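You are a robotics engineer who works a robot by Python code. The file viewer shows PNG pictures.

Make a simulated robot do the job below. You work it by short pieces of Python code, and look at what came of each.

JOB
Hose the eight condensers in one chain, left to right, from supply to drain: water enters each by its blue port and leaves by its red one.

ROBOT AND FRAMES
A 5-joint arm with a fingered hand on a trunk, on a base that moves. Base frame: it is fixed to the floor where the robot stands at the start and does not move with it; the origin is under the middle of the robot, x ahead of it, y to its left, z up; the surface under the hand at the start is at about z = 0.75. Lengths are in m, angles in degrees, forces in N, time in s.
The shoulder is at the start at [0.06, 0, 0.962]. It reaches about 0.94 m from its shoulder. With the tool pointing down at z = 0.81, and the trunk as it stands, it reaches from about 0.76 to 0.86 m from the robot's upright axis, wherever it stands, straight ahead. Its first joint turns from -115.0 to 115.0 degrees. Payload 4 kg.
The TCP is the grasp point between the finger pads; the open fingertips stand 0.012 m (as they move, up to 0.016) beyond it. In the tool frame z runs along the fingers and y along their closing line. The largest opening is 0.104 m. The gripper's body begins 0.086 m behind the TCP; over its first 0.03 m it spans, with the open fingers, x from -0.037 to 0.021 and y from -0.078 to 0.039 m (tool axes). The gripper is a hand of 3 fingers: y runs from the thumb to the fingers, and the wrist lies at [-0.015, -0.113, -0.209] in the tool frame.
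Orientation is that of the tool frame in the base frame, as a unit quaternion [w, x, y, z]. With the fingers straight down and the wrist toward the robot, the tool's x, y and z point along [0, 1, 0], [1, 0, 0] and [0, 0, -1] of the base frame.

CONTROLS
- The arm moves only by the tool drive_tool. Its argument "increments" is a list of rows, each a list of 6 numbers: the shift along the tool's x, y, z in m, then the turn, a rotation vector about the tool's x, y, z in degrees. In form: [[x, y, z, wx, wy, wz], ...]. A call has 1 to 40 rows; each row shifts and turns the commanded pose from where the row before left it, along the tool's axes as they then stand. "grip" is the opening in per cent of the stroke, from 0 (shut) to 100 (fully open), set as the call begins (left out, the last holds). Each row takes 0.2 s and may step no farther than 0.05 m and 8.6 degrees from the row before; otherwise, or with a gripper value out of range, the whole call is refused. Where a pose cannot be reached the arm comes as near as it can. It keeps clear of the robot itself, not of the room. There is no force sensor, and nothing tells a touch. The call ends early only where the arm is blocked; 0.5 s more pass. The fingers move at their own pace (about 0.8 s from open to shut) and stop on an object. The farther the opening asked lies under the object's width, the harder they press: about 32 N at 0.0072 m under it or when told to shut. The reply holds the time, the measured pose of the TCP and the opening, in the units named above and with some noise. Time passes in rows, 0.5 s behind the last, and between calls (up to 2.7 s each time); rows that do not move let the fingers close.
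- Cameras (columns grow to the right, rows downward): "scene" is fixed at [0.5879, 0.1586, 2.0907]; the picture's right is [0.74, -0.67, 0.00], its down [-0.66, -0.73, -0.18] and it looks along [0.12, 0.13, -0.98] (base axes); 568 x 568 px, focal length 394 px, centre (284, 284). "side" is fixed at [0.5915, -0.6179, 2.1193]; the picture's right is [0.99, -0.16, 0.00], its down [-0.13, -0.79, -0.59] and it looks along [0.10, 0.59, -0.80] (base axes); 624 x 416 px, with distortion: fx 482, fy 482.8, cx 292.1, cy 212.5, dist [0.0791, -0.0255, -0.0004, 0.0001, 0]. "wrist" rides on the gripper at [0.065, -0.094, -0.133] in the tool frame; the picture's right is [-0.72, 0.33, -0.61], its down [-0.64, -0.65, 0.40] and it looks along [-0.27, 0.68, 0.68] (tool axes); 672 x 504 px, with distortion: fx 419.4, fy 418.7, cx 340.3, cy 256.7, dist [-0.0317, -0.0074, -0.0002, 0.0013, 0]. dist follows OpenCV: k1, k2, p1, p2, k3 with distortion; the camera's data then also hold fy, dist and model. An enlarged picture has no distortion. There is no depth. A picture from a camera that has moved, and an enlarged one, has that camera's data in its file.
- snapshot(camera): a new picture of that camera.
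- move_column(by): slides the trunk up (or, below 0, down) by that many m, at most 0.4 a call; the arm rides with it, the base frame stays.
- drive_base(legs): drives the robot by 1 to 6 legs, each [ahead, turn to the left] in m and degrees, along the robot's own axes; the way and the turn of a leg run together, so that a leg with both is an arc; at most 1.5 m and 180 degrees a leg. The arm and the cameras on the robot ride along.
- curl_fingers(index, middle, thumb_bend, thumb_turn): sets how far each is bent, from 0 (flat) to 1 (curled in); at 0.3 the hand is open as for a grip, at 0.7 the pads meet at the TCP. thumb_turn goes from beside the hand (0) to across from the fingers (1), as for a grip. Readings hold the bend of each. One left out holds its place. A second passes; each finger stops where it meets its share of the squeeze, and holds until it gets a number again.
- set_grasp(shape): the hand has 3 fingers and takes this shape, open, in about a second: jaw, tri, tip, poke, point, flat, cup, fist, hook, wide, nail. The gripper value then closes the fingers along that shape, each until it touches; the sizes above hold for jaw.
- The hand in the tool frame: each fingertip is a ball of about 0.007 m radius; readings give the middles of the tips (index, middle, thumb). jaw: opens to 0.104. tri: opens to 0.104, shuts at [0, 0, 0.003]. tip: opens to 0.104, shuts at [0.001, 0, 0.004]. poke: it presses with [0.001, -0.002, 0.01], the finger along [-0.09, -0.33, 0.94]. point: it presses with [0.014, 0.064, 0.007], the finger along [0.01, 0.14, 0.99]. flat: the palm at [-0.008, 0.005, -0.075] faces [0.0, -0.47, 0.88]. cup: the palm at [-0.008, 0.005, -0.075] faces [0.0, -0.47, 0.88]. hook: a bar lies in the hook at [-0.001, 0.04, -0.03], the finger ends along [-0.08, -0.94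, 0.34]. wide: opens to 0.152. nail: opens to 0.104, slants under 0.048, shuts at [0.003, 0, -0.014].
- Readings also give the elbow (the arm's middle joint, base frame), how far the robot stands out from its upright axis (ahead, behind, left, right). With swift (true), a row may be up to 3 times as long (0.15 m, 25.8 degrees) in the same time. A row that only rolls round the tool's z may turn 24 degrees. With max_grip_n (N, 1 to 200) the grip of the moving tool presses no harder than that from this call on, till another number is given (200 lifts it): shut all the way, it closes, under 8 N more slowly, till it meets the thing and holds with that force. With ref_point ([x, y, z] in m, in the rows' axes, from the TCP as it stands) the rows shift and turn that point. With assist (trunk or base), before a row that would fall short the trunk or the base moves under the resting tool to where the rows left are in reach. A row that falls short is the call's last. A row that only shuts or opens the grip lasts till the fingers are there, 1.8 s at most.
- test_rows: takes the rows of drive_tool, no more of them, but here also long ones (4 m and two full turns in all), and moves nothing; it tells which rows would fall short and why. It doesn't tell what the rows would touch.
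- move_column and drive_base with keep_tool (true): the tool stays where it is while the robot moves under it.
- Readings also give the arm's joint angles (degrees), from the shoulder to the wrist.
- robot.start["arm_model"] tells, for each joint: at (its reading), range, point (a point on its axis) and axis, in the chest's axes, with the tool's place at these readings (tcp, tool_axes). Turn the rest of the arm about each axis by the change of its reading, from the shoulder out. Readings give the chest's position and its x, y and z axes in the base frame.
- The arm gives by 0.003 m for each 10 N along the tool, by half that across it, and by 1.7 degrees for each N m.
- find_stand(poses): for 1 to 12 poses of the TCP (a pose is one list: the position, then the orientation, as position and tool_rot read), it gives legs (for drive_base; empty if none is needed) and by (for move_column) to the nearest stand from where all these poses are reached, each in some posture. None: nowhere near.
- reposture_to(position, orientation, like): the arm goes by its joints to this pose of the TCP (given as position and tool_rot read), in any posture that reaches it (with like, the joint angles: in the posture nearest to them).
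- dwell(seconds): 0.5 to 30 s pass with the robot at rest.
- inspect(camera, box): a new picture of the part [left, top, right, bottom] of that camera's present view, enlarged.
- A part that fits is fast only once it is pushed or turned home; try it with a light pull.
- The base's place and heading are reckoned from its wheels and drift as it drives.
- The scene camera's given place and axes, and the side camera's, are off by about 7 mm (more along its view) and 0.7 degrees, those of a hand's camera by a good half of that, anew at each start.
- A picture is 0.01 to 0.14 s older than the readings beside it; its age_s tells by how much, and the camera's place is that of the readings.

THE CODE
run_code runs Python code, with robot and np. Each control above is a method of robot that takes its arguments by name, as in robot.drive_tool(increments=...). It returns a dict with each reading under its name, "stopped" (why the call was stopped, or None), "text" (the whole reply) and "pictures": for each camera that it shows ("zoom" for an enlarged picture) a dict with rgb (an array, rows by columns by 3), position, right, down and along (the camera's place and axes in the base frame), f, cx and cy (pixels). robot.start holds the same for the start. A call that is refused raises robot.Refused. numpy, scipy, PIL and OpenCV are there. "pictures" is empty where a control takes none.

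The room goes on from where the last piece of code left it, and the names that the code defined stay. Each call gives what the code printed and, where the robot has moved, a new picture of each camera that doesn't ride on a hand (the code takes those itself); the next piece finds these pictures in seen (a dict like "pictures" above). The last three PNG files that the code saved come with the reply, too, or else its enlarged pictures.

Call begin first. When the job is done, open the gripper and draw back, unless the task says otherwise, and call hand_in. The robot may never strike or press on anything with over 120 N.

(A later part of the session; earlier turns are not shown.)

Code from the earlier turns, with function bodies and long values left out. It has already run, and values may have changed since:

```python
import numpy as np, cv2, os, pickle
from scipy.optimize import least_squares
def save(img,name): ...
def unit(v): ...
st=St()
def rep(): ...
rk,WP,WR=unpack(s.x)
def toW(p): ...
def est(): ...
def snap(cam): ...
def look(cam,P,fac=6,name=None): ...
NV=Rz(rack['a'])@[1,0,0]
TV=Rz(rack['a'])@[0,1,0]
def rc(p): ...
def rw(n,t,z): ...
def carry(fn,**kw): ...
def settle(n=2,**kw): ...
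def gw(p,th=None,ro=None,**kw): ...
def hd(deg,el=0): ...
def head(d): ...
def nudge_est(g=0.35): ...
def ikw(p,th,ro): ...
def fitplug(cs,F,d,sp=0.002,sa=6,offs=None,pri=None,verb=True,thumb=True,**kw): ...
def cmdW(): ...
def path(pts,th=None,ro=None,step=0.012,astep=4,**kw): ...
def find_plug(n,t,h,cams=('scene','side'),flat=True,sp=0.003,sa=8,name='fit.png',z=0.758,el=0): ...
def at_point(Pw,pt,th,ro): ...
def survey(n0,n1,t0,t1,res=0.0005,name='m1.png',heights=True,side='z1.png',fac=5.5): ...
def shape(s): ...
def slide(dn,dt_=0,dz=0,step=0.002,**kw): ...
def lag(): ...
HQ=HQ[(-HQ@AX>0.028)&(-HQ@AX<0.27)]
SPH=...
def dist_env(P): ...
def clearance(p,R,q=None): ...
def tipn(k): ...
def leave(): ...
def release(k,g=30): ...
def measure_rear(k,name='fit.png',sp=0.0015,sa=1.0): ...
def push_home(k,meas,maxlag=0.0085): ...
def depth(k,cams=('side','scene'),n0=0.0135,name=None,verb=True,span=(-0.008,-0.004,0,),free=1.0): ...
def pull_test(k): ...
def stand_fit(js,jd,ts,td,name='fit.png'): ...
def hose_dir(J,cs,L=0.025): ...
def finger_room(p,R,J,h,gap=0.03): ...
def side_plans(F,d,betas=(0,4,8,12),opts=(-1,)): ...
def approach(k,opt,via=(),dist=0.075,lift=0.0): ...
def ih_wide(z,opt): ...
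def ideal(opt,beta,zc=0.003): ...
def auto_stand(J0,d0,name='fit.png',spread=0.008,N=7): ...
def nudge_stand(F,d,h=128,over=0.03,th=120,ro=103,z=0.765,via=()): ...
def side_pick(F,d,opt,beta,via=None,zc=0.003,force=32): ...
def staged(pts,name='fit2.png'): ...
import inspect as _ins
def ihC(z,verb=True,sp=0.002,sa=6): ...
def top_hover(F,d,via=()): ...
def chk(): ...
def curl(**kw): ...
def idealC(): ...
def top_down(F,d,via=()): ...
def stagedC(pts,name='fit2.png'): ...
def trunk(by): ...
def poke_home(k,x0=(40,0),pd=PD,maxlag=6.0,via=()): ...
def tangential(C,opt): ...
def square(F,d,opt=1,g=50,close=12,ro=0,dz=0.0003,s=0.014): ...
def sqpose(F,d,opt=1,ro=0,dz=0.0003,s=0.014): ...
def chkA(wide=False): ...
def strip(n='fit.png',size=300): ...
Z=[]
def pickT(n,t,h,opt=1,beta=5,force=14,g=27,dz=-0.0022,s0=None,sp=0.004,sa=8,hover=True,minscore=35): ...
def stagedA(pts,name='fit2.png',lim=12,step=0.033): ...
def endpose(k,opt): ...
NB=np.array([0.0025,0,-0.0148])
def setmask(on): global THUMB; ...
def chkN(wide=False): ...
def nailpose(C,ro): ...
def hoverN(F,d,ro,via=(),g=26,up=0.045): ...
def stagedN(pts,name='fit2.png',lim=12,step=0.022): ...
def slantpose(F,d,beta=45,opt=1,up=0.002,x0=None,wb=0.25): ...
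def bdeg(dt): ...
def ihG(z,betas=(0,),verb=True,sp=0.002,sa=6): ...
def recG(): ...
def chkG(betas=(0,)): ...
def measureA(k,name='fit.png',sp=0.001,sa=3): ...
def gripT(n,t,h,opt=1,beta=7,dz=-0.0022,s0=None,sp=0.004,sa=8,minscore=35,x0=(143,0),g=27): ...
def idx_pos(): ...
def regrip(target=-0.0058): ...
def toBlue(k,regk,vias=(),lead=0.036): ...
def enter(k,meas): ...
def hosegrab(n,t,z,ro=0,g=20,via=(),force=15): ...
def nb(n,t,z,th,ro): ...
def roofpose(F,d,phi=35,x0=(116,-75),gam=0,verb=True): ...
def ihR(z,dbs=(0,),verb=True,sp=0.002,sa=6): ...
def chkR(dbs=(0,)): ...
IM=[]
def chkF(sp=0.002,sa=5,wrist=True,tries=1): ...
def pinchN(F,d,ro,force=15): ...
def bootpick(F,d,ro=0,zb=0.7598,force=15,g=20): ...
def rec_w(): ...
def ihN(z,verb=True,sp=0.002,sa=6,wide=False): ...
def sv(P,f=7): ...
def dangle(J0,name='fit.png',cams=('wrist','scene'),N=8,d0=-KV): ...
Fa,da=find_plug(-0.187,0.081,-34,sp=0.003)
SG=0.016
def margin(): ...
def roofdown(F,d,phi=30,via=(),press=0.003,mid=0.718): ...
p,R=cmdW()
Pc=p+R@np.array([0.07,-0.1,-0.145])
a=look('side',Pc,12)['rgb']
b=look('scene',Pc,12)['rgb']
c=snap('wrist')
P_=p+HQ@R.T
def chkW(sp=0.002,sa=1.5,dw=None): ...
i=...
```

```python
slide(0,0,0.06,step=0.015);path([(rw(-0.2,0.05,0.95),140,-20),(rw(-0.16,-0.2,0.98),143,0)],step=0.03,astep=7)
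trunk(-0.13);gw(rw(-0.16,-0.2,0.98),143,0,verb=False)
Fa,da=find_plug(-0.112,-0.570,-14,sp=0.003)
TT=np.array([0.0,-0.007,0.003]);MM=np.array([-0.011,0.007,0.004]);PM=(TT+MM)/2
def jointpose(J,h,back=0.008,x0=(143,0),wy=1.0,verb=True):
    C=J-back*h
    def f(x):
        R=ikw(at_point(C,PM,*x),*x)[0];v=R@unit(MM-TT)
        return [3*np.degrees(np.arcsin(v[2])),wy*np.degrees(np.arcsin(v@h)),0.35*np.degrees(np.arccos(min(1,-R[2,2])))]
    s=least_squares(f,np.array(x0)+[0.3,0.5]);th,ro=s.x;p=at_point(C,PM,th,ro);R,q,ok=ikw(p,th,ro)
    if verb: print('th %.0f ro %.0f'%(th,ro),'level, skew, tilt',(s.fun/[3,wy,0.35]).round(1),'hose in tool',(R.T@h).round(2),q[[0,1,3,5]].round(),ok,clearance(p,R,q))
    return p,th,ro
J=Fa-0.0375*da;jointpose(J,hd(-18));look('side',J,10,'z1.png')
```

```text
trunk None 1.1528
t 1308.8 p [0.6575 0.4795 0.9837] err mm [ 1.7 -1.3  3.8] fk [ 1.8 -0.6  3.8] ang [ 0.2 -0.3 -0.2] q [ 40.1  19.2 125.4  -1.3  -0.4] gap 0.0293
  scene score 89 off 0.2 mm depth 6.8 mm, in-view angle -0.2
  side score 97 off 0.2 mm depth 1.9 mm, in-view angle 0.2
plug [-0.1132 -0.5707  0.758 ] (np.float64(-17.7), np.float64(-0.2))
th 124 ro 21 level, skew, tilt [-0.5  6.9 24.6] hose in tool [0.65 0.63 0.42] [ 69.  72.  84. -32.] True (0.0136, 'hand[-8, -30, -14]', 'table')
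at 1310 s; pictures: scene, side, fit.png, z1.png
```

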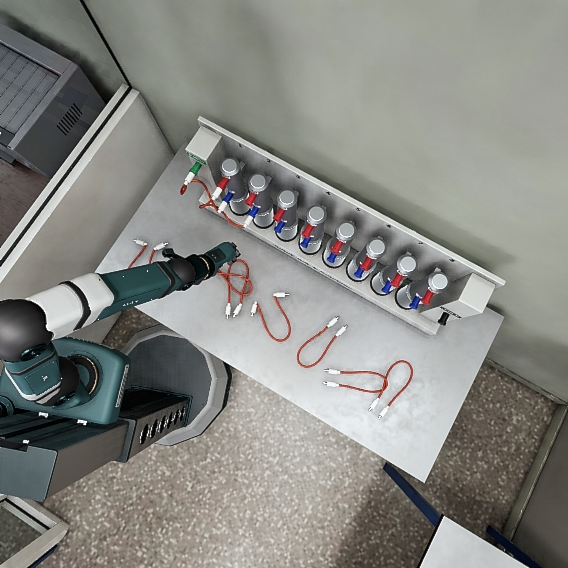

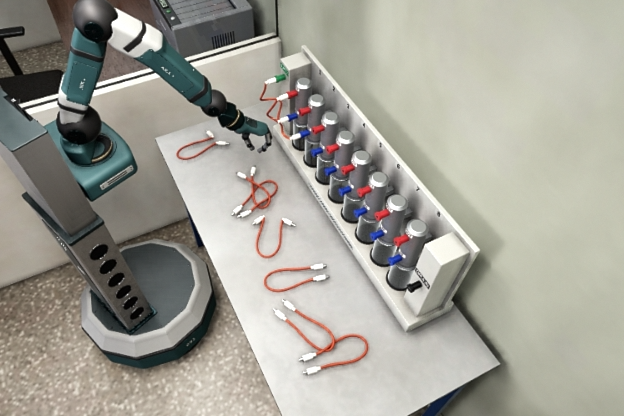

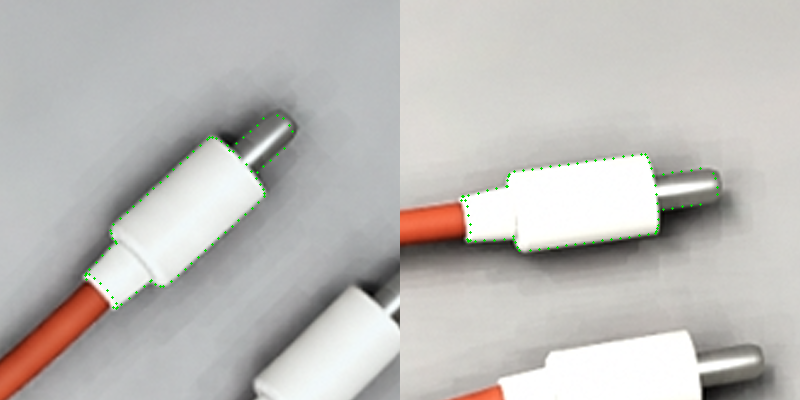

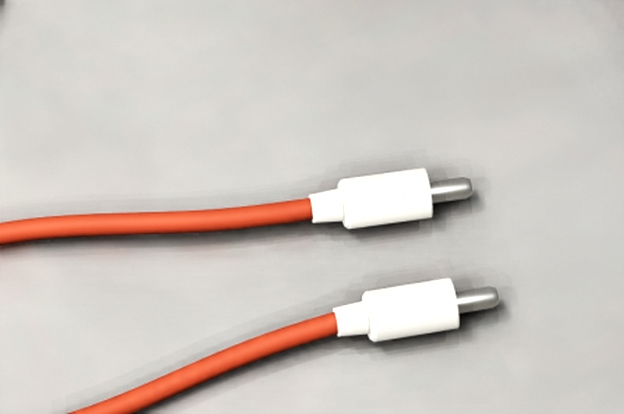

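```python
import time
survey(-0.43,0.02,-0.95,0.24,res=0.001,name='m1.png',side=None)
save(snap('side')['rgb'],'s.png')
```

```text
at 1310 s; pictures: m1.png, s.png
```

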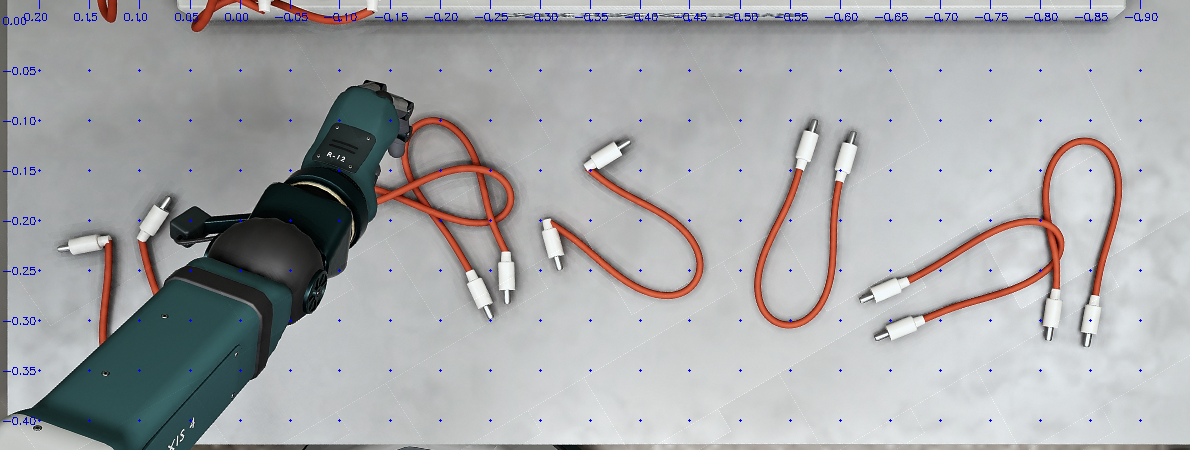

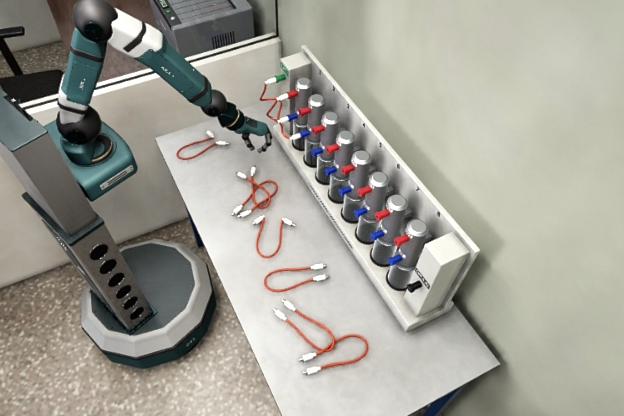

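```python
print(rc(Fa),head(da))
J=Fa-0.0375*da
p,th,ro=jointpose(J,hd(-18))
path([(rw(-0.2,-0.4,0.93),135,10),(p+[0,0,0.045],th,ro)],step=0.025,astep=6);settle(1);nudge_est(0.3)
curl(index=0.52,middle=0.6,thumb_bend=0.6,thumb_turn=1.0)
z=look('wrist',J,2.5);save(z['rgb'],'w.png')
Fb,db=find_plug(-0.1132,-0.5707,-17.7,('wrist',),sp=0.003,sa=6)
```

```text
[-0.1132 -0.5707  0.758 ] (np.float64(-17.7), np.float64(-0.2))
th 124 ro 21 level, skew, tilt [-0.5  6.9 24.6] hose in tool [0.65 0.63 0.42] [ 69.  72.  84. -32.] True (0.0136, 'hand[-8, -30, -14]', 'table')
   curl {'index': 0.52, 'middle': 0.6, 'thumb_bend': 0.6, 'thumb_turn': 1.0} [0.52, 0.6, 0.61, 1.0] [[5.8, 29.9, 3.5], [-10.6, 20.4, 3.6], [0.5, -21.3, 2.7]] gap 0.0362 None
  wrist score 93 off 0.2 mm depth -0.7 mm, in-view angle 0.0
plug [-0.1131 -0.5724  0.7581] (np.float64(-18.0), np.float64(-0.0))
at 1315 s; pictures: scene, side, w.png, fit.png
```

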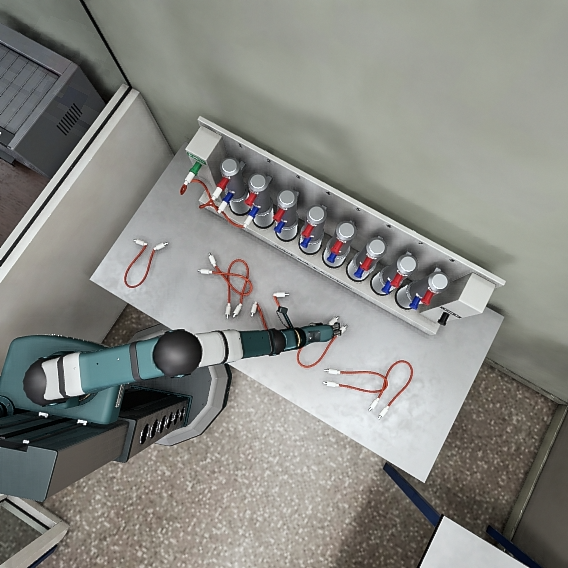

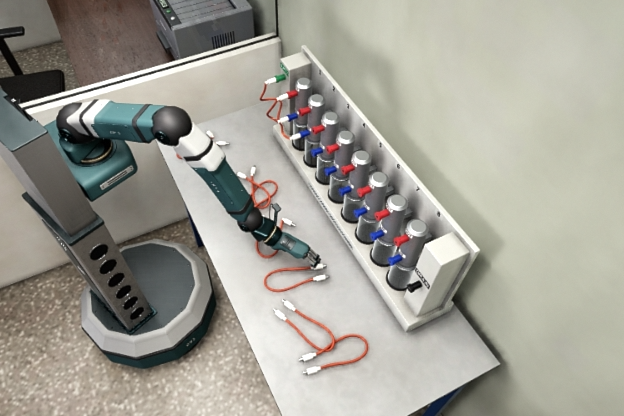

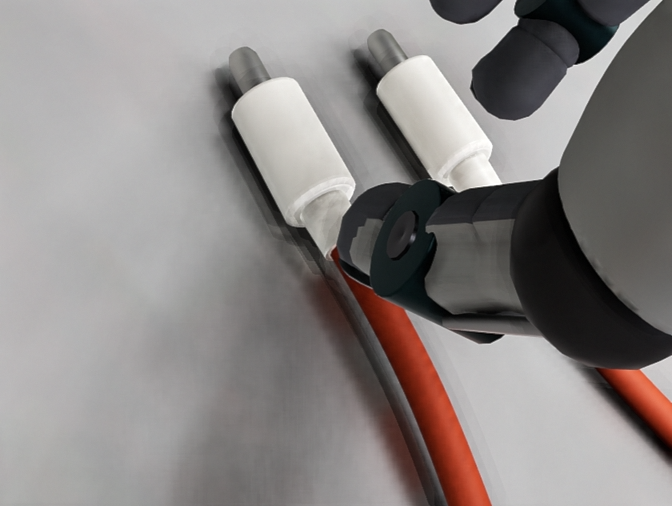

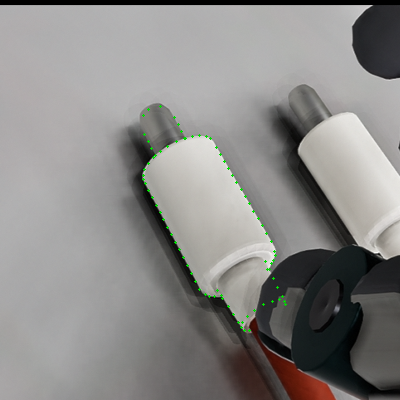

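```python
F2,d2=find_plug(-0.125,-0.61,-13,('wrist',),sp=0.004,sa=6)
J=Fb-0.0375*db
p,th,ro=jointpose(J,hd(-20));R=ikw(p,th,ro)[0]
for nm,tp in zip('IMT',st.tips): 
    P=p+R@tp
    def dd(F,d): 
        s=np.clip((P-F)@d,-0.08,0.014);return round((P-F)@d*1e3,1),round(np.linalg.norm(P-F-s*d)*1e3,1)
    print(nm,rc(P),dd(Fb,db),dd(F2,d2))
for nm,tp in zip('MT',(MM,TT)): print(nm,rc(p+R@tp))
print(rc(J))
```

```text
wrist score 81 off 0.3 mm depth -1.0 mm, in-view angle -0.0
plug [-0.1251 -0.6109  0.7582] (np.float64(-16.6), np.float64(0.0))
th 122 ro 22 level, skew, tilt [-0.5  8.  26.4] hose in tool [0.63 0.64 0.45] [ 69.  72.  84. -34.] True (0.0128, 'hand[-8, -30, -14]', 'table')
I [-0.1362 -0.5794  0.771 ] (np.float64(-19.8), np.float64(18.8)) (np.float64(-19.6), np.float64(30.0))
M [-0.1532 -0.5784  0.7627] (np.float64(-36.3), np.float64(18.6)) (np.float64(-36.2), np.float64(23.6))
T [-0.1593 -0.5365  0.7543] (np.float64(-55.0), np.float64(20.3)) (np.float64(-54.0), np.float64(61.7))
M [-0.1581 -0.5668  0.7581]
T [-0.1544 -0.5494  0.7582]
[-0.1488 -0.5609  0.7581]
at 1315 s; pictures: fit.png
```

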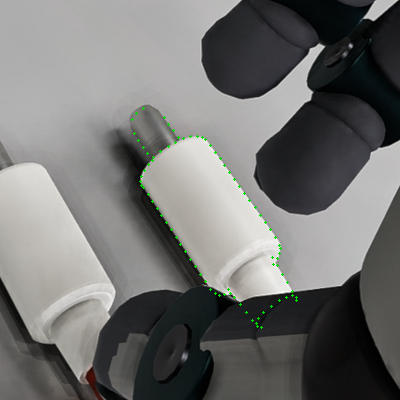

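```python
curl(index=0.52,middle=0.64,thumb_bend=0.65)
p,th,ro=jointpose(J,hd(-19))
m0=st.margin;st.margin=-0.004
try:
    gw(p+[0,0,0.02],th,ro,step=0.01,verb=False);nudge_est(0.4);l0=lag()[0]
    gw(p+[0,0,0.001],step=0.005,verb=False);print(l0,lag()[0])
finally: st.margin=m0
a=look('wrist',J,3)['rgb']
curl(middle=0.72,thumb_bend=0.725)
b=look('wrist',J,3)['rgb'];c=look('side',J,7)['rgb']
save(np.hstack([cv2.resize(i,(500,375)) for i in (a,b,c)]),'w.png');print(lag())
```

```text
curl {'index': 0.52, 'middle': 0.64, 'thumb_bend': 0.65} [0.52, 0.64, 0.65, 1.0] [[5.8, 29.9, 3.5], [-12.0, 16.0, 3.8], [-0.1, -15.0, 3.3]] gap 0.0303 None
th 123 ro 22 level, skew, tilt [-0.5  7.4 25.5] hose in tool [0.64 0.64 0.43] [ 69.  72.  84. -33.] True (0.0132, 'hand[-8, -30, -14]', 'table')
[ 0.   0.3 -0.5] [-1.5 -0.4  1.6]
   curl {'middle': 0.72, 'thumb_bend': 0.725} [0.52, 0.69, 0.71, 1.0] [[5.8, 29.9, 3.5], [-11.2, 10.8, 2.9], [2.9, -0.2, 2.5]] gap 0.016 None
(array([-1.1,  0.2, -0.9]), array([-0.1,  0.1,  0.1]))
at 1320 s; pictures: scene, side, w.png
```

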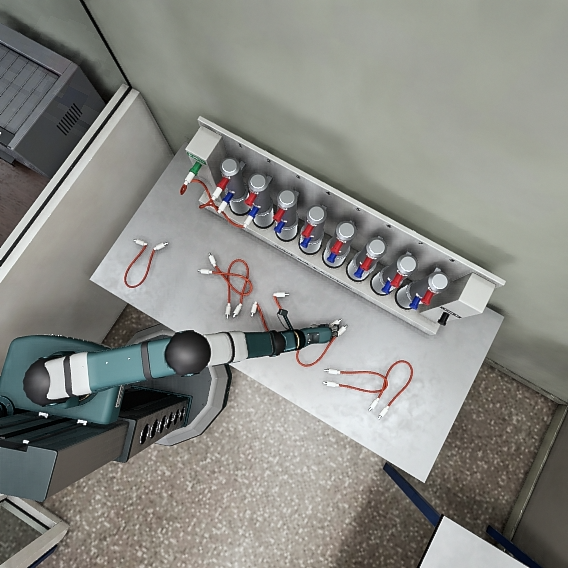

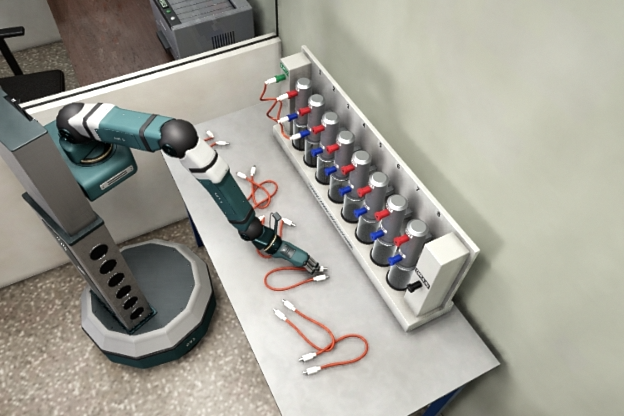

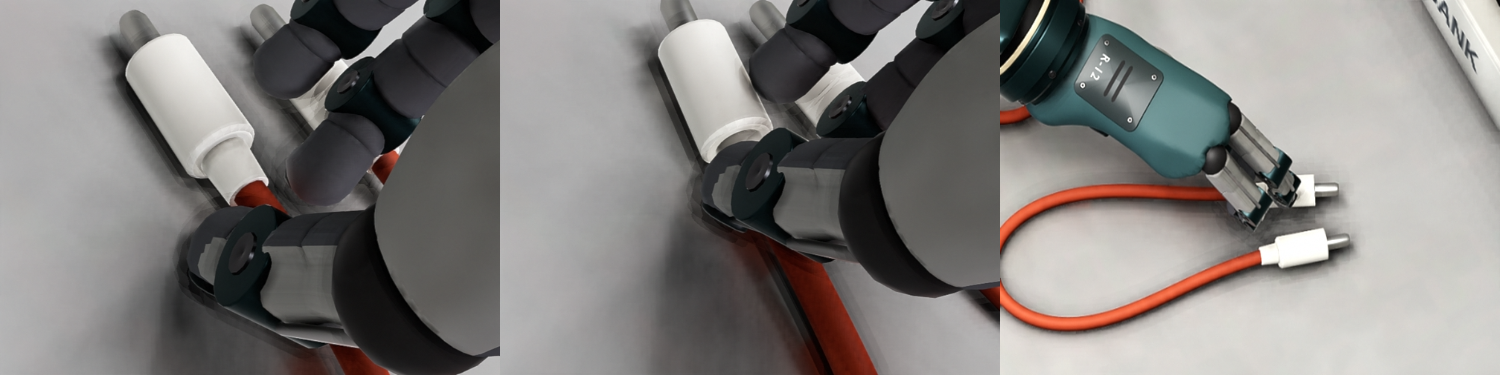

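```python
def pinchJ(back=0.008):
    I,M,T=st.tips;c=(M+T)/2;v=unit(M-T);h=unit(np.array([v[1],-v[0],0]));return c+back*h
Jt=pinchJ();print(Jt*1e3)
p,R=cmdW();Jw=p+R@Jt;tip=Jw+0.0515*hd(-24);print(rc(Jw),rc(tip))
ims=[]
def atJ(Pw,th,ro): return (at_point(Pw,Jt,th,ro),th,ro)
path([atJ(Jw+[0,0,0.010]+0.001*db,124,21),atJ(Jw+[0,0,0.022]+0.006*db,130,15)],step=0.008,astep=5)
ims.append(look('wrist',Jw+[0,0,0.01]+0.02*db,2.5)['rgb']);print((st.tips*1e3).round(1).tolist())
Js=tip.copy();Js[2]=0.8035
path([atJ(Jw+[0,0,0.036]+0.018*db,138,6),atJ(Js-0.008*db,143,0)],step=0.008,astep=5)
ims.append(look('wrist',Js-[0,0,0.02],2.5)['rgb']);print((st.tips*1e3).round(1).tolist())
ims.append(look('side',Js-[0,0,0.02],7)['rgb'])
save(np.hstack([cv2.resize(i,(560,420)) for i in ims]),'w.png')
```

```text
[ 0.7708 11.6076  2.7   ]
[-0.1471 -0.5655  0.7653] [-0.1001 -0.5864  0.7653]
[[6.7, 31.6, 4.1], [-11.1, 2.3, -0.2], [5.4, 18.5, -5.3]]
[[6.7, 31.6, 4.1], [-11.1, 2.3, -0.2], [5.4, 18.5, -5.3]]
at 1324 s; pictures: scene, side, w.png
```

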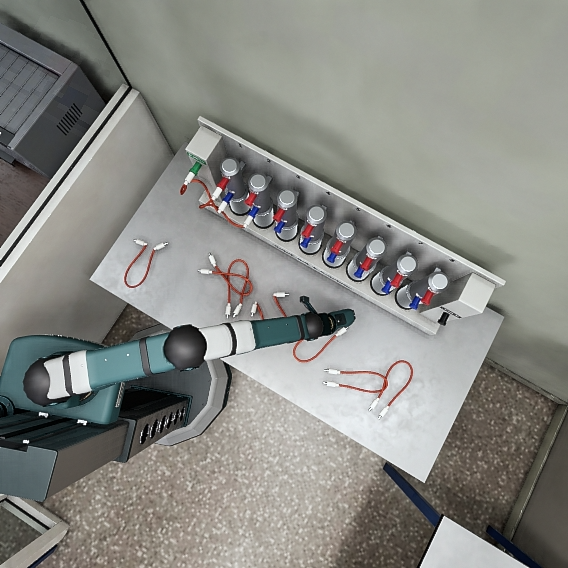

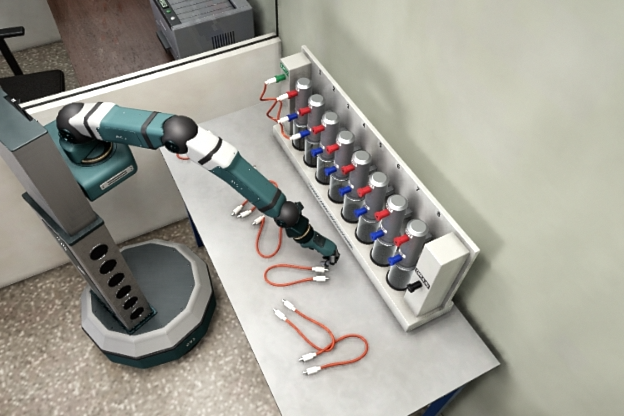

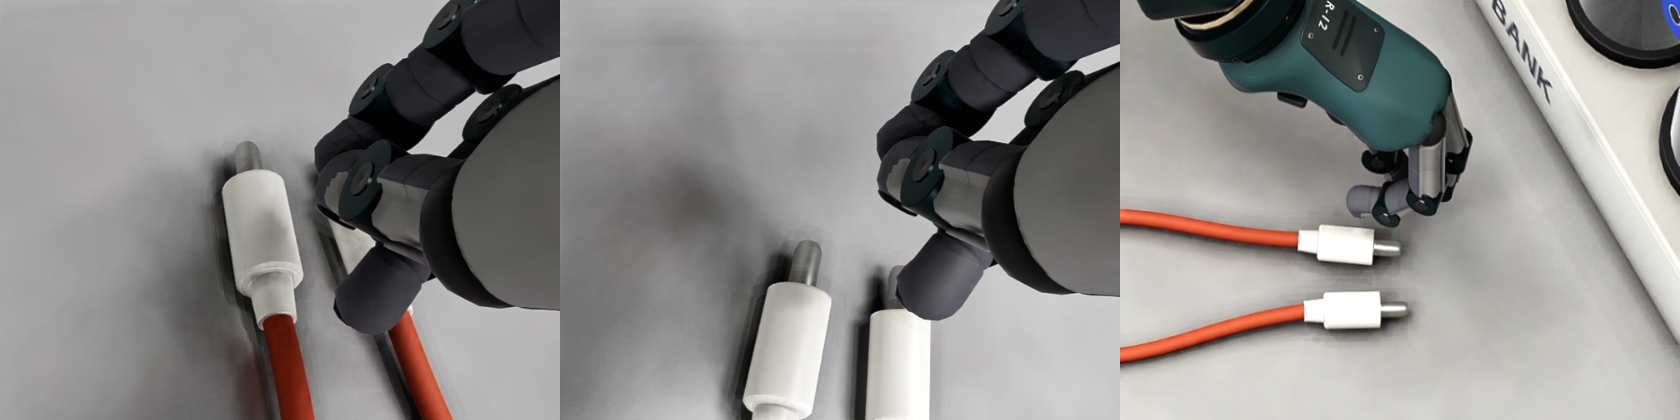

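```python
gw(toW(st.cp)+[0,0,0.06]-0.03*NV,step=0.02,verb=False)
shape('nail');print(st.r['bend'] if 'bend' in st.r else None,(st.tips*1e3).round(1).tolist())
for g in (20,12,7):
    settle(4,grip=g);print(g,(st.tips*1e3).round(1).tolist(),st.gap)
curl(middle=0.64)
curl(index=0.645,thumb_bend=0.655,thumb_turn=1.0)
survey(-0.40,-0.03,-0.50,0.23,res=0.0006,name='m1.png',side=None)
```

```text
[0.3, 0.93, 0.33, 0.98] [[-0.4, 59.0, 1.6], [-8.2, -3.5, -46.5], [0.3, -54.8, 3.2]]
20 [[1.2, 18.0, -14.1], [-9.4, -3.8, -46.6], [2.9, -18.3, -14.8]] 0.0213
12 [[3.0, 13.2, -13.8], [-9.4, -3.8, -46.6], [2.5, -14.4, -16.3]] 0.0125
7 [[3.0, 11.3, -13.9], [-9.4, -3.8, -46.6], [1.9, -10.8, -14.9]] 0.0072
   curl {'middle': 0.64} [0.74, 0.81, 0.5, 1.0] [[3.0, 11.3, -13.9], [-10.1, 1.6, -26.0], [2.2, -12.1, -14.9]] gap 0.0077 None
   curl {'index': 0.645, 'thumb_bend': 0.655, 'thumb_turn': 1.0} [0.74, 0.74, 0.65, 1.0] [[5.3, 2.9, -4.9], [-10.1, 6.0, -7.5], [-0.7, -15.5, 3.1]] gap 0.005 None
at 1334 s; pictures: scene, side, m1.png
```

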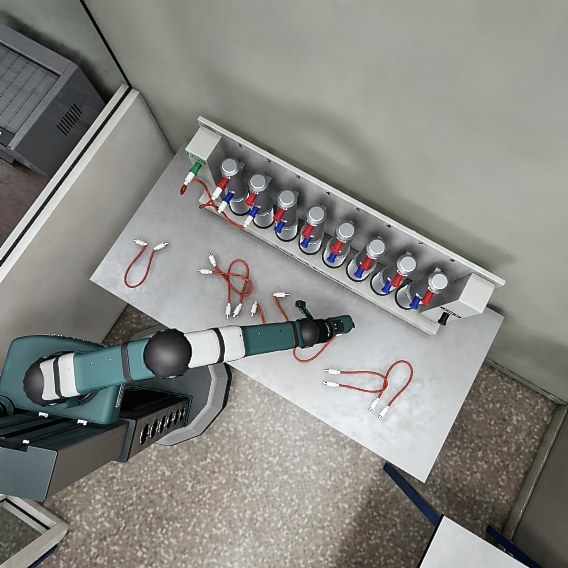

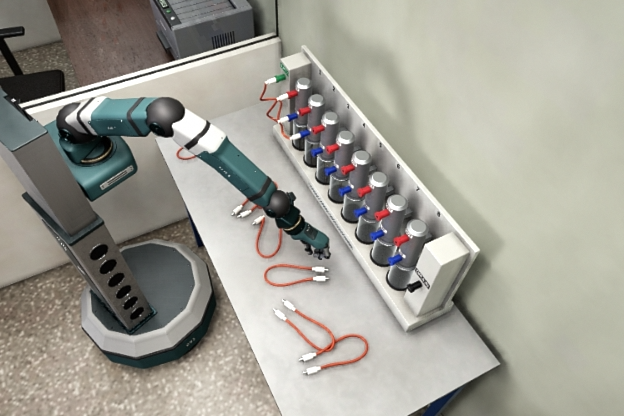

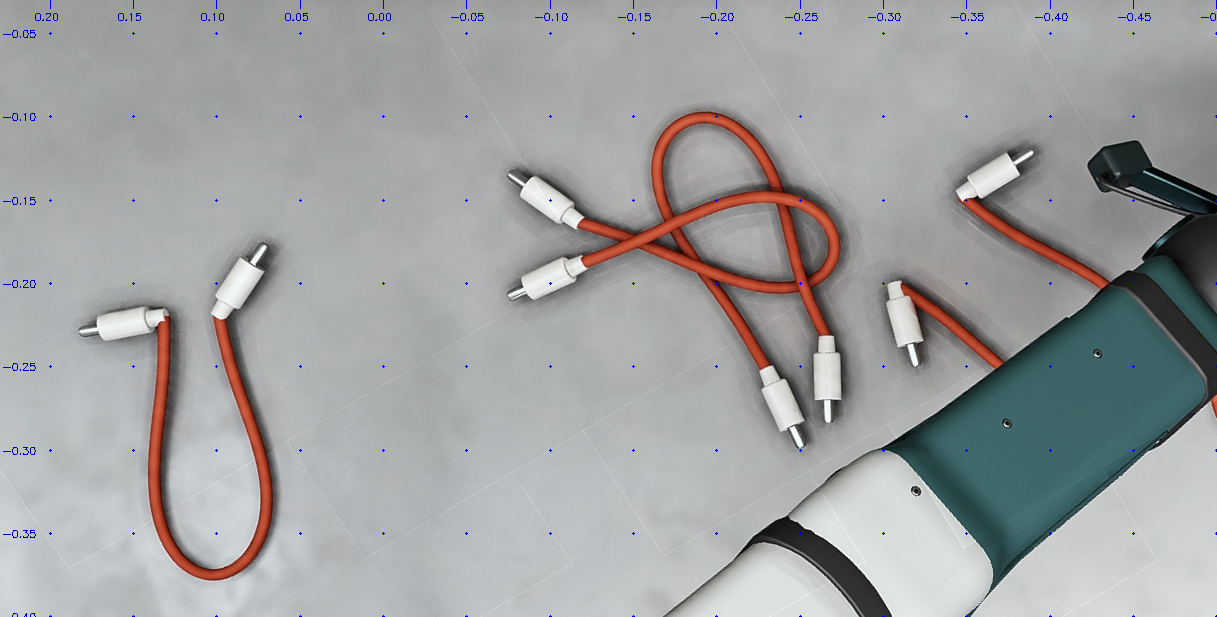

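```python
def hx(R): return np.degrees(np.arctan2(R[:,0]@TV,R[:,0]@NV))
def wrap(a): return (a+180)%360-180
def radial(P):
    s=toW(st.c+st.Rc@np.array([0.06,0,0]));v=P-s;return np.degrees(np.arctan2(v@TV,v@NV))
def yawpose(C,h,pt=NB,wl=3.0,verb=True):
    """tool x heads along h; wl: weight of a level closing line"""
    rel=wrap(h-90-radial(C));best=None
    def f(x):
        R=ikw(at_point(C,pt,*x),*x)[0]
        return [3*wrap(hx(R)-h),wl*np.degrees(np.arcsin(R[2,1])),0.35*np.degrees(np.arcsin(R[2,0]))]
    for s in (1,-1):
        x0=[180-37*np.cos(np.radians(rel)),s*rel*0.8+0.3];r=least_squares(f,x0)
        if ikw(C,*r.x)[0][2,2]<-0.5 and (best is None or r.cost<best.cost): best=r
    th,ro=best.x;p=at_point(C,pt,th,ro);R,q,ok=ikw(p,th,ro)
    if verb: print('rel %.0f th %.0f ro %.0f'%(rel,th,ro),'x el %.0f y el %.0f'%tuple(np.degrees(np.arcsin(R[2,:2]))),'hx %.0f'%hx(R),q[[0,1,3,5]].round(),ok,clearance(p,R,q))
    return p,th,ro
shape('nail')
yawpose(rw(-0.364,0.079,0.757),132)
for n,t,h in [(-0.35,0.12,112),(-0.32,0.16,92),(-0.29,0.18,72),(-0.27,0.19,55)]:
    yawpose(rw(n,t,0.785),h,wl=0.35)
```

```text
rel 17 th 141 ro -22 x el -14 y el -0 hx 132 [ -4.  62. 147. -69.] False (0.0044, 'hand[6, -32, -14]', 'table')
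rel -9 th 143 ro 6 x el 4 y el -1 hx 112 [ -7.  53. 146. -56.] False (0.0328, 'hand[-8, -30, -14]', 'table')
rel -32 th 150 ro 31 x el 15 y el -10 hx 92 [ -9.  50. 138. -39.] True (0.0357, 'hand[-8, -30, -14]', 'table')
rel -52 th 156 ro 50 x el 18 y el -20 hx 72 [ -9.  49. 131. -24.] True (0.0404, 'hand[-8, -30, -14]', 'table')
rel -68 th 162 ro 65 x el 16 y el -28 hx 55 [ -9.  49. 125. -12.] True (0.0444, 'hand[-8, -30, -14]', 'table')
at 1335 s; pictures: scene, side
```

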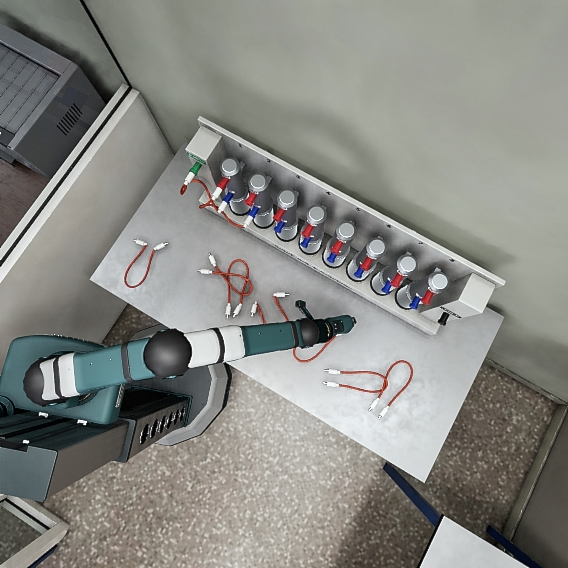

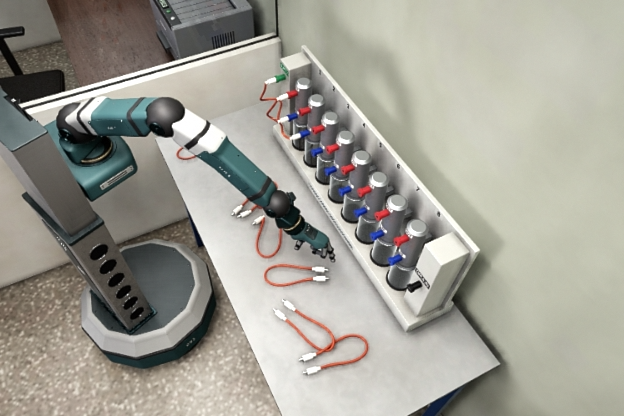

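```python
carry(robot.move_column,by=0.10);rep()
p,th,ro=yawpose(rw(-0.368,0.083,0.7572),124)
def hosegrab2(n,t,z,h,g=20,via=(),force=15,pic=True):
    C=rw(n,t,max(z+0.002,0.7572));p,th,ro=yawpose(C,h);shape('nail')
    path(list(via)+[(p+[0,0,0.05],th,ro),p+[0,0,0.025]],step=0.025,astep=7,grip=g,max_grip_n=7);settle(1);nudge_est(0.5)
    m0=st.margin;st.margin=-0.006
    try:
        l0=lag()[0][2];gw(p-[0,0,0.0008],step=0.005,verb=False);print('lag',l0,lag()[0])
    finally: st.margin=m0
    a=look('wrist',C,2.5)['rgb']
    settle(3,grip=0,max_grip_n=7);slide(0,0,0.015,step=0.007);settle(2,grip=0,max_grip_n=force);print('gap',st.gap,(st.tips*1e3).round(1).tolist())
    b=look('wrist',C+[0,0,0.015],2.5)['rgb']
    if pic: save(np.hstack([cv2.resize(i,(500,375)) for i in (a,b)]),'w.png')
    return st.tips[0,1]-st.tips[2,1]>0.0145
print(hosegrab2(-0.3685,0.0835,0.754,124,via=[(rw(-0.22,-0.3,0.93),143,0),rw(-0.25,0.0,0.92)]))
```

```text
t 1336.7 p [0.7779 0.1256 0.9651] err mm [-1.9  2.4 -1.5] fk [-0.9  1.  -2.3] ang [0.1 0.1 0.1] q [69.  61.  71.4 10.7  0.2] gap 0.1007
rel 7 th 142 ro -12 x el -7 y el -0 hx 124 [ -4.  81. 132. -71.] True (0.005, 'hand[6, -32, -14]', 'table')
rel 7 th 142 ro -12 x el -7 y el -0 hx 124 [ -4.  81. 132. -71.] True (0.005, 'hand[6, -32, -14]', 'table')
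lag 0.0 [0.3 1.9 0.7]
gap 0.0006 [[4.2, 7.0, -13.1], [-8.6, -3.2, -57.6], [2.1, -12.0, -13.7]]
True
at 1349 s; pictures: scene, side, w.png
```

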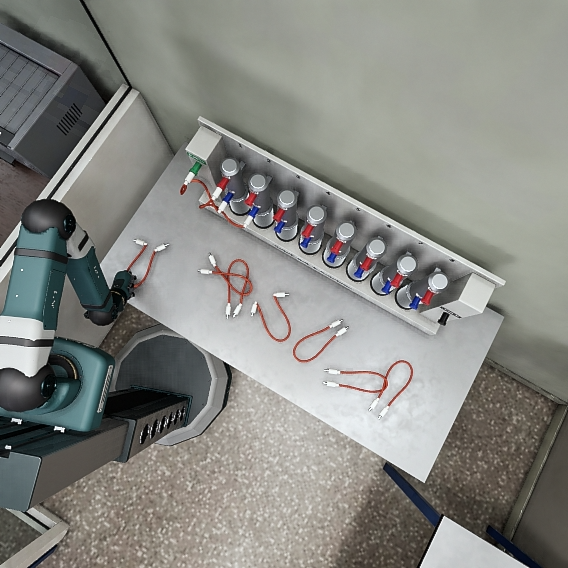

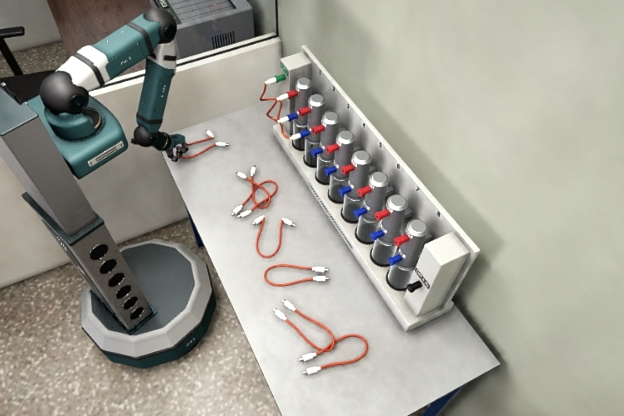

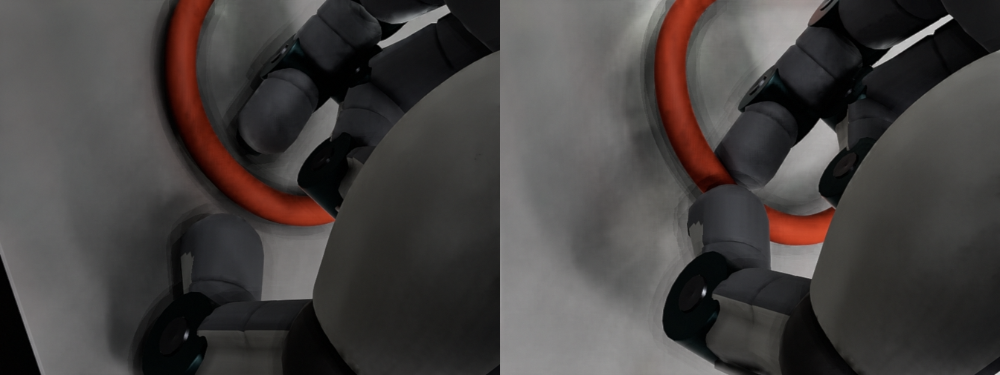

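```python
def drag(wps,z=0.775,step=0.015,astep=5):
    pts=[]
    for w in wps:
        n,t,h=w[:3];pts.append(yawpose(rw(n,t,w[3] if len(w)>3 else z),h,wl=0.35,verb=False))
    return path(pts,step=step,astep=astep)
drag([(-0.365,0.095,105),(-0.34,0.11,85),(-0.30,0.115,65),(-0.27,0.12,48),(-0.28,0.18,48),(-0.28,0.185,48,0.768)])
print((st.tips*1e3).round(1).tolist())
settle(3,grip=25);slide(0,0,0.07,step=0.015)
path([(rw(-0.2,-0.12,0.95),143,0)],step=0.03,astep=7)
survey(-0.40,-0.10,-0.15,0.23,res=0.0005,name='m1.png',side='z1.png')
```

```text
[[4.2, 7.0, -13.1], [-8.6, -3.2, -57.6], [2.1, -12.0, -13.7]]
at 1360 s; pictures: scene, side, m1.png, z1.png
```

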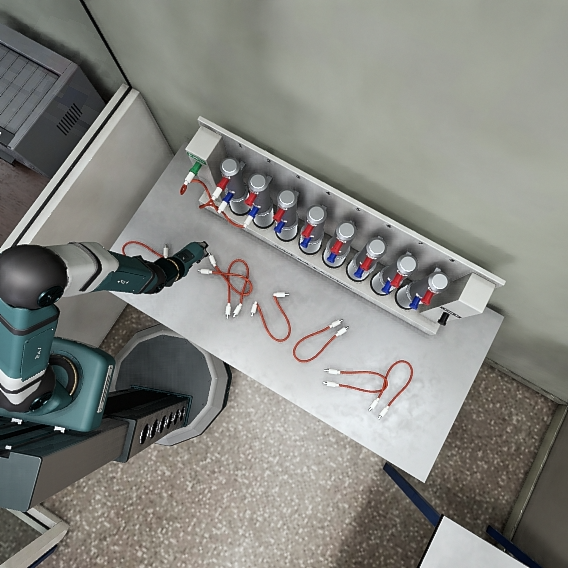

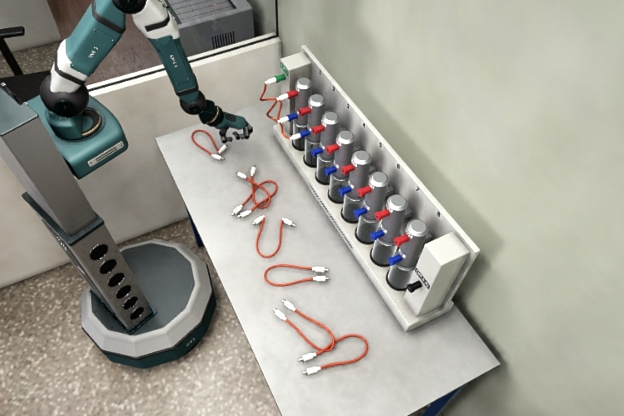

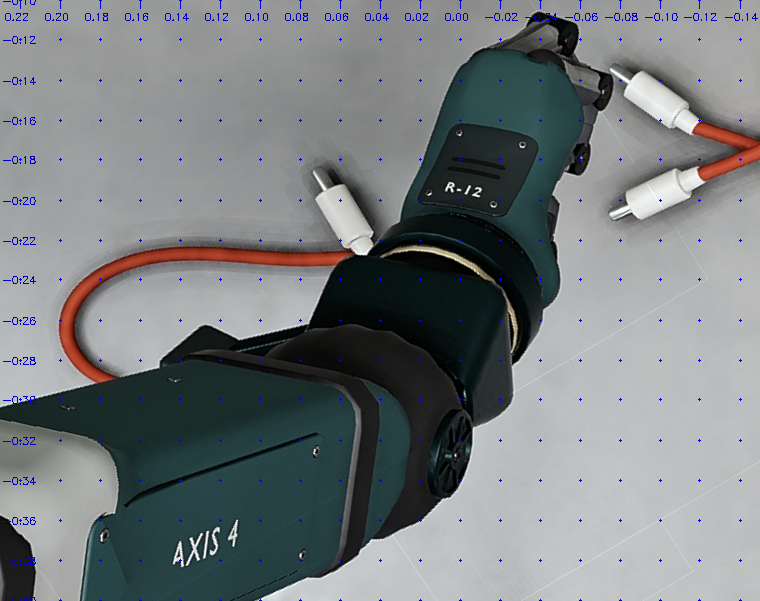

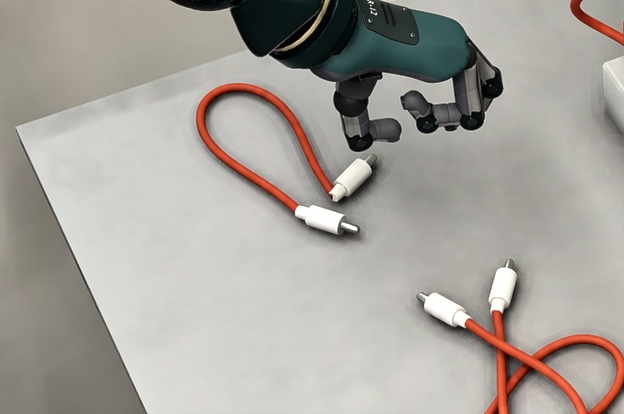

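```python
path([(rw(-0.25,-0.35,0.95),143,0)],step=0.035,astep=7)
survey(-0.33,-0.15,-0.04,0.22,res=0.0003,name='m1.png',side=None)
```

```text
at 1362 s; pictures: scene, side, m1.png
```

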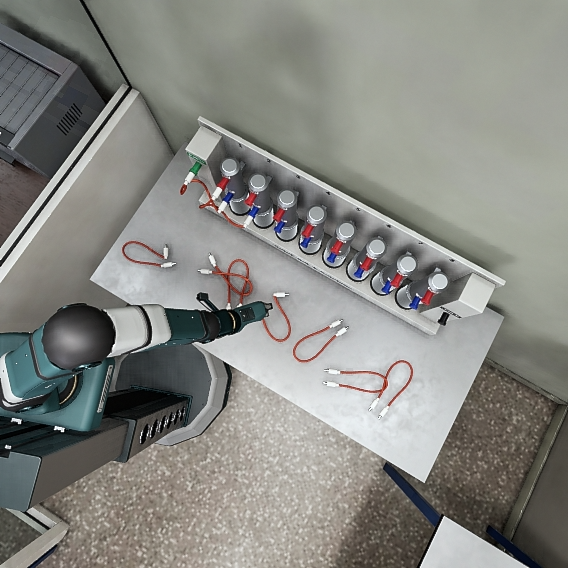

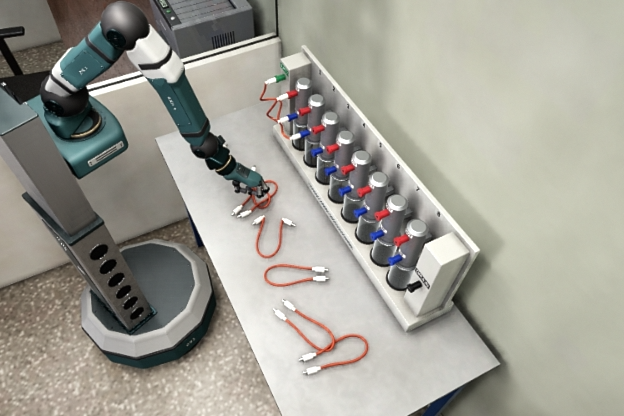

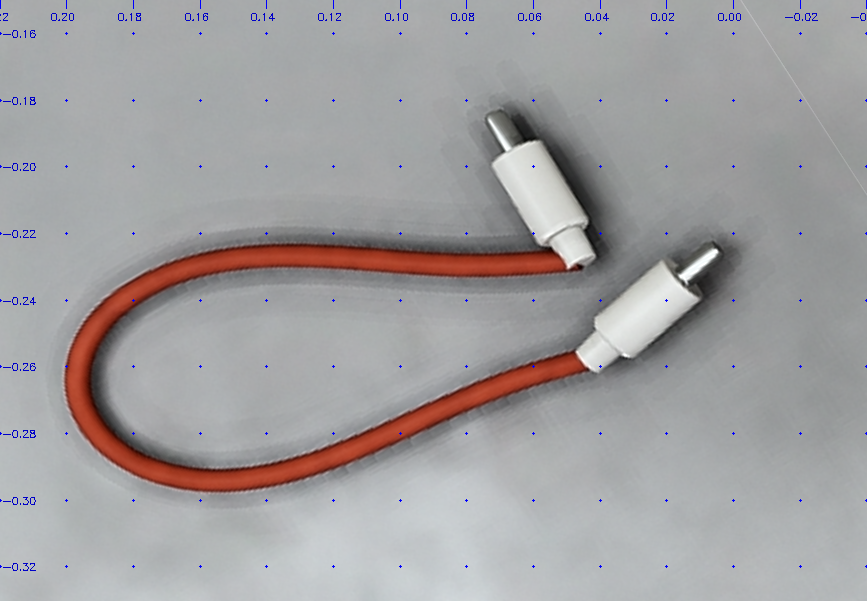

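```python
print(HQ.shape,HQ.min(0),HQ.max(0));print([(s[0],s[1].round(3).tolist(),s[2]) for s in SPH])
T0=rw(-0.24,0.02,0.75)
for th,ro in [(125,60),(120,75),(115,85),(110,90),(105,90),(125,-60),(120,-75),(115,-85)]:
    sg=-np.sign(ro);p=at_point(T0,np.array([sg*0.030,0,0.003]),th,ro);R,q,ok=ikw(p,th,ro)
    print(th,ro,head(sg*R[:,0]),q[[0,1,3,5]].round(),ok,clearance(p,R,q))
```

```text
(4380, 3) [-0.054 -0.158 -0.252] [ 0.078  0.042 -0.014]
[('wrist', [-0.015, -0.113, -0.209], 0.039), ('thumbbase', [0.004, -0.036, -0.067], 0.014), ('thumb0', [0.002, -0.035, -0.083], 0.014)]
125 60 (np.float64(-128.7), np.float64(-45.2)) [ 14.  85. 121. -81.] True (0.0271, 'hand[-8, -30, -14]', 'table')
120 75 (np.float64(-146.7), np.float64(-56.8)) [ 15.  90. 119. -89.] True (0.0301, 'hand[-10, -26, -18]', 'table')
115 85 (np.float64(-163.7), np.float64(-64.5)) [ 16.  94. 116. -96.] True (0.0283, 'hand[-30, 18, -82]', 'table')
110 90 (np.float64(-175.6), np.float64(-70.0)) [  16.   98.  113. -102.] True (0.0185, 'hand[-30, 18, -82]', 'table')
105 90 (np.float64(-175.6), np.float64(-75.0)) [  16.  102.  110. -107.] True (0.0133, 'hand[-32, 14, -86]', 'table')
125 -60 (np.float64(145.9), np.float64(-45.2)) [  9.  80. 123. -78.] True (0.0285, 'hand[10, -26, -18]', 'table')
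120 -75 (np.float64(165.0), np.float64(-56.8)) [  7.  85. 122. -87.] True (0.0301, 'hand[10, -26, -18]', 'table')
115 -85 (np.float64(-177.2), np.float64(-64.5)) [  6.  89. 120. -94.] True (0.0276, 'hand[18, 30, -58]', 'table')
at 1362 s; pictures: none, as the robot has not moved
```

```python
src=_ins.getsource(gripT).replace('def gripT(','def gripT2(').replace('g=27):','g=27,force=20,gc=9,via=()):').replace('settle(3,grip=0,max_grip_n=15)','settle(3,grip=gc,max_grip_n=force)')
src=src.replace("gw(C+0.016*R[:,1]-0.008*R[:,0],143,0,step=0.025,verb=False,grip=g,max_grip_n=15)","path(list(via)+[(C+0.016*R[:,1]-0.008*R[:,0],143,0)],step=0.03,astep=7,grip=g,max_grip_n=15)")
SRC={'gripT2':src};exec(src)
gripT2(-0.2335,0.0145,-47,opt=-1,beta=1,via=[(rw(-0.24,-0.02,0.88),143,0)])
print(st.Ft*1e3,st.dt)
```

```text
wrist score 104 off 0.1 mm depth 0.3 mm, in-view angle 0.0
plug [-0.2339  0.0133  0.758 ] (np.float64(-49.1), np.float64(0.2))
pick th 143 ro -2 psi 31 open 35
lag 0.3 2.0 [0.6 0.9 3.2]
  wide score 56 C [-0.8 -0.9  2.8] beta -2.9 psi 1.7
      gap 0.0131 [[5.1, 11.3, 3.4], [-10.5, 13.1, 3.4], [0.4, -13.1, 2.6]]
[-15.9509  -0.4607   2.0796] [-0.9983  0.0302 -0.0506]
at 1373 s; pictures: scene, side, fit.png
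```

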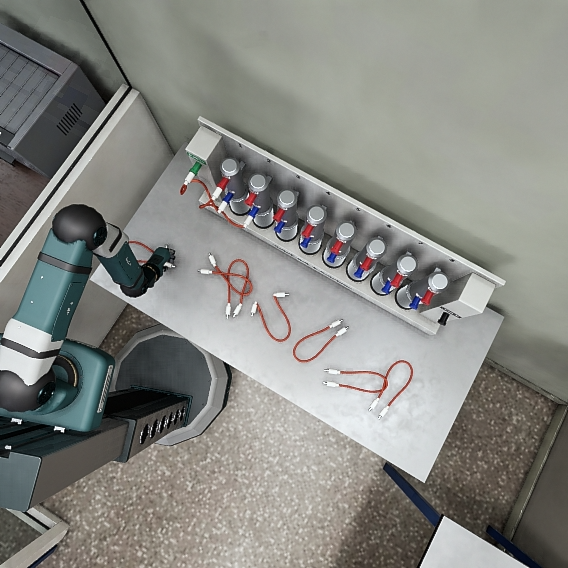

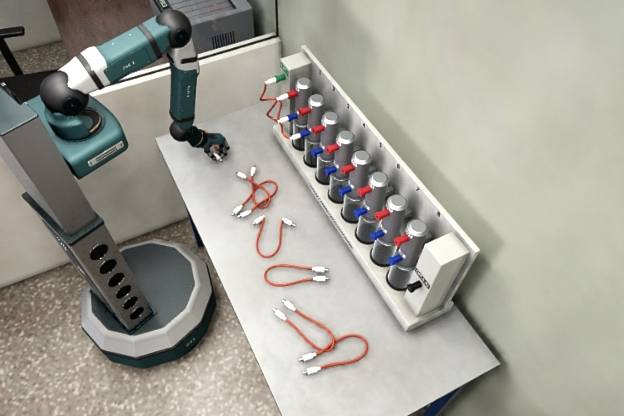

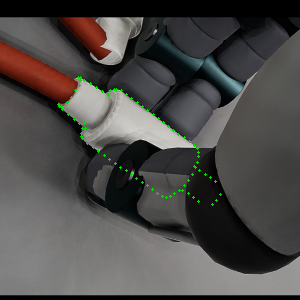

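```python
def levth(ro): return 90+np.degrees(np.arctan(1.335*np.cos(np.radians(ro))))
def tipc(): return st.Ft+0.0105*st.dt
def erect(opt,shift=(0,0),press=0.0015,ros=(20,40,60,75),last=(103,84)):
    p,R=cmdW();G=np.array([0,0,0.003]);G0=p+R@G;pts=[p+[0,0,0.008]]
    seq=[(levth(r),-opt*r) for r in ros]+[(last[0],-opt*last[1])]
    for i,(th,ro) in enumerate(seq):
        Gw=G0+(shift[0]*NV+shift[1]*TV)*(i+1)/len(seq);q=at_point(Gw,G,th,ro);Rq=ikw(q,th,ro)[0]
        q[2]+=0.7535+(0.007 if i<len(seq)-1 else 0.004)-(q+Rq@tipc())[2];pts.append((q,th,ro))
    path(pts,step=0.012,astep=6.3,max_grip_n=32);l0=lag()[0]
    slide(0,0,-0.004-press,step=0.003,max_grip_n=12);print('lag',l0,lag()[0])
erect(-1,shift=(-0.015,-0.01))
IM.clear();chkF(sp=0.002,sa=6);save(np.hstack([IM[-1][i*260:(i+1)*260] for i in range(3)]),'fit.png')
p,R=cmdW();print('tip z',(p+R@tipc())[2]-0.0035,head(R@st.dt),st.Ft*1e3,st.dt)
```

```text
lag [-0.1  0.5  0.6] [ 0.4 -0.6  2.4]
  t 1377.9 score 91/134 C [ 1.2 -1.1  4.8] tilt x -87.1 y 1.5 [[6.4, 10.8, 4.3], [-10.9, 12.4, 4.0], [1.0, -13.5, 2.0]] 0.0127
tip z 0.749126717920136 (np.float64(-144.2), np.float64(-73.5)) [-14.7864  -0.6875   4.1217] [-0.9987  0.0258 -0.0428]
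at 1378 s; pictures: scene, side, fit.png
```

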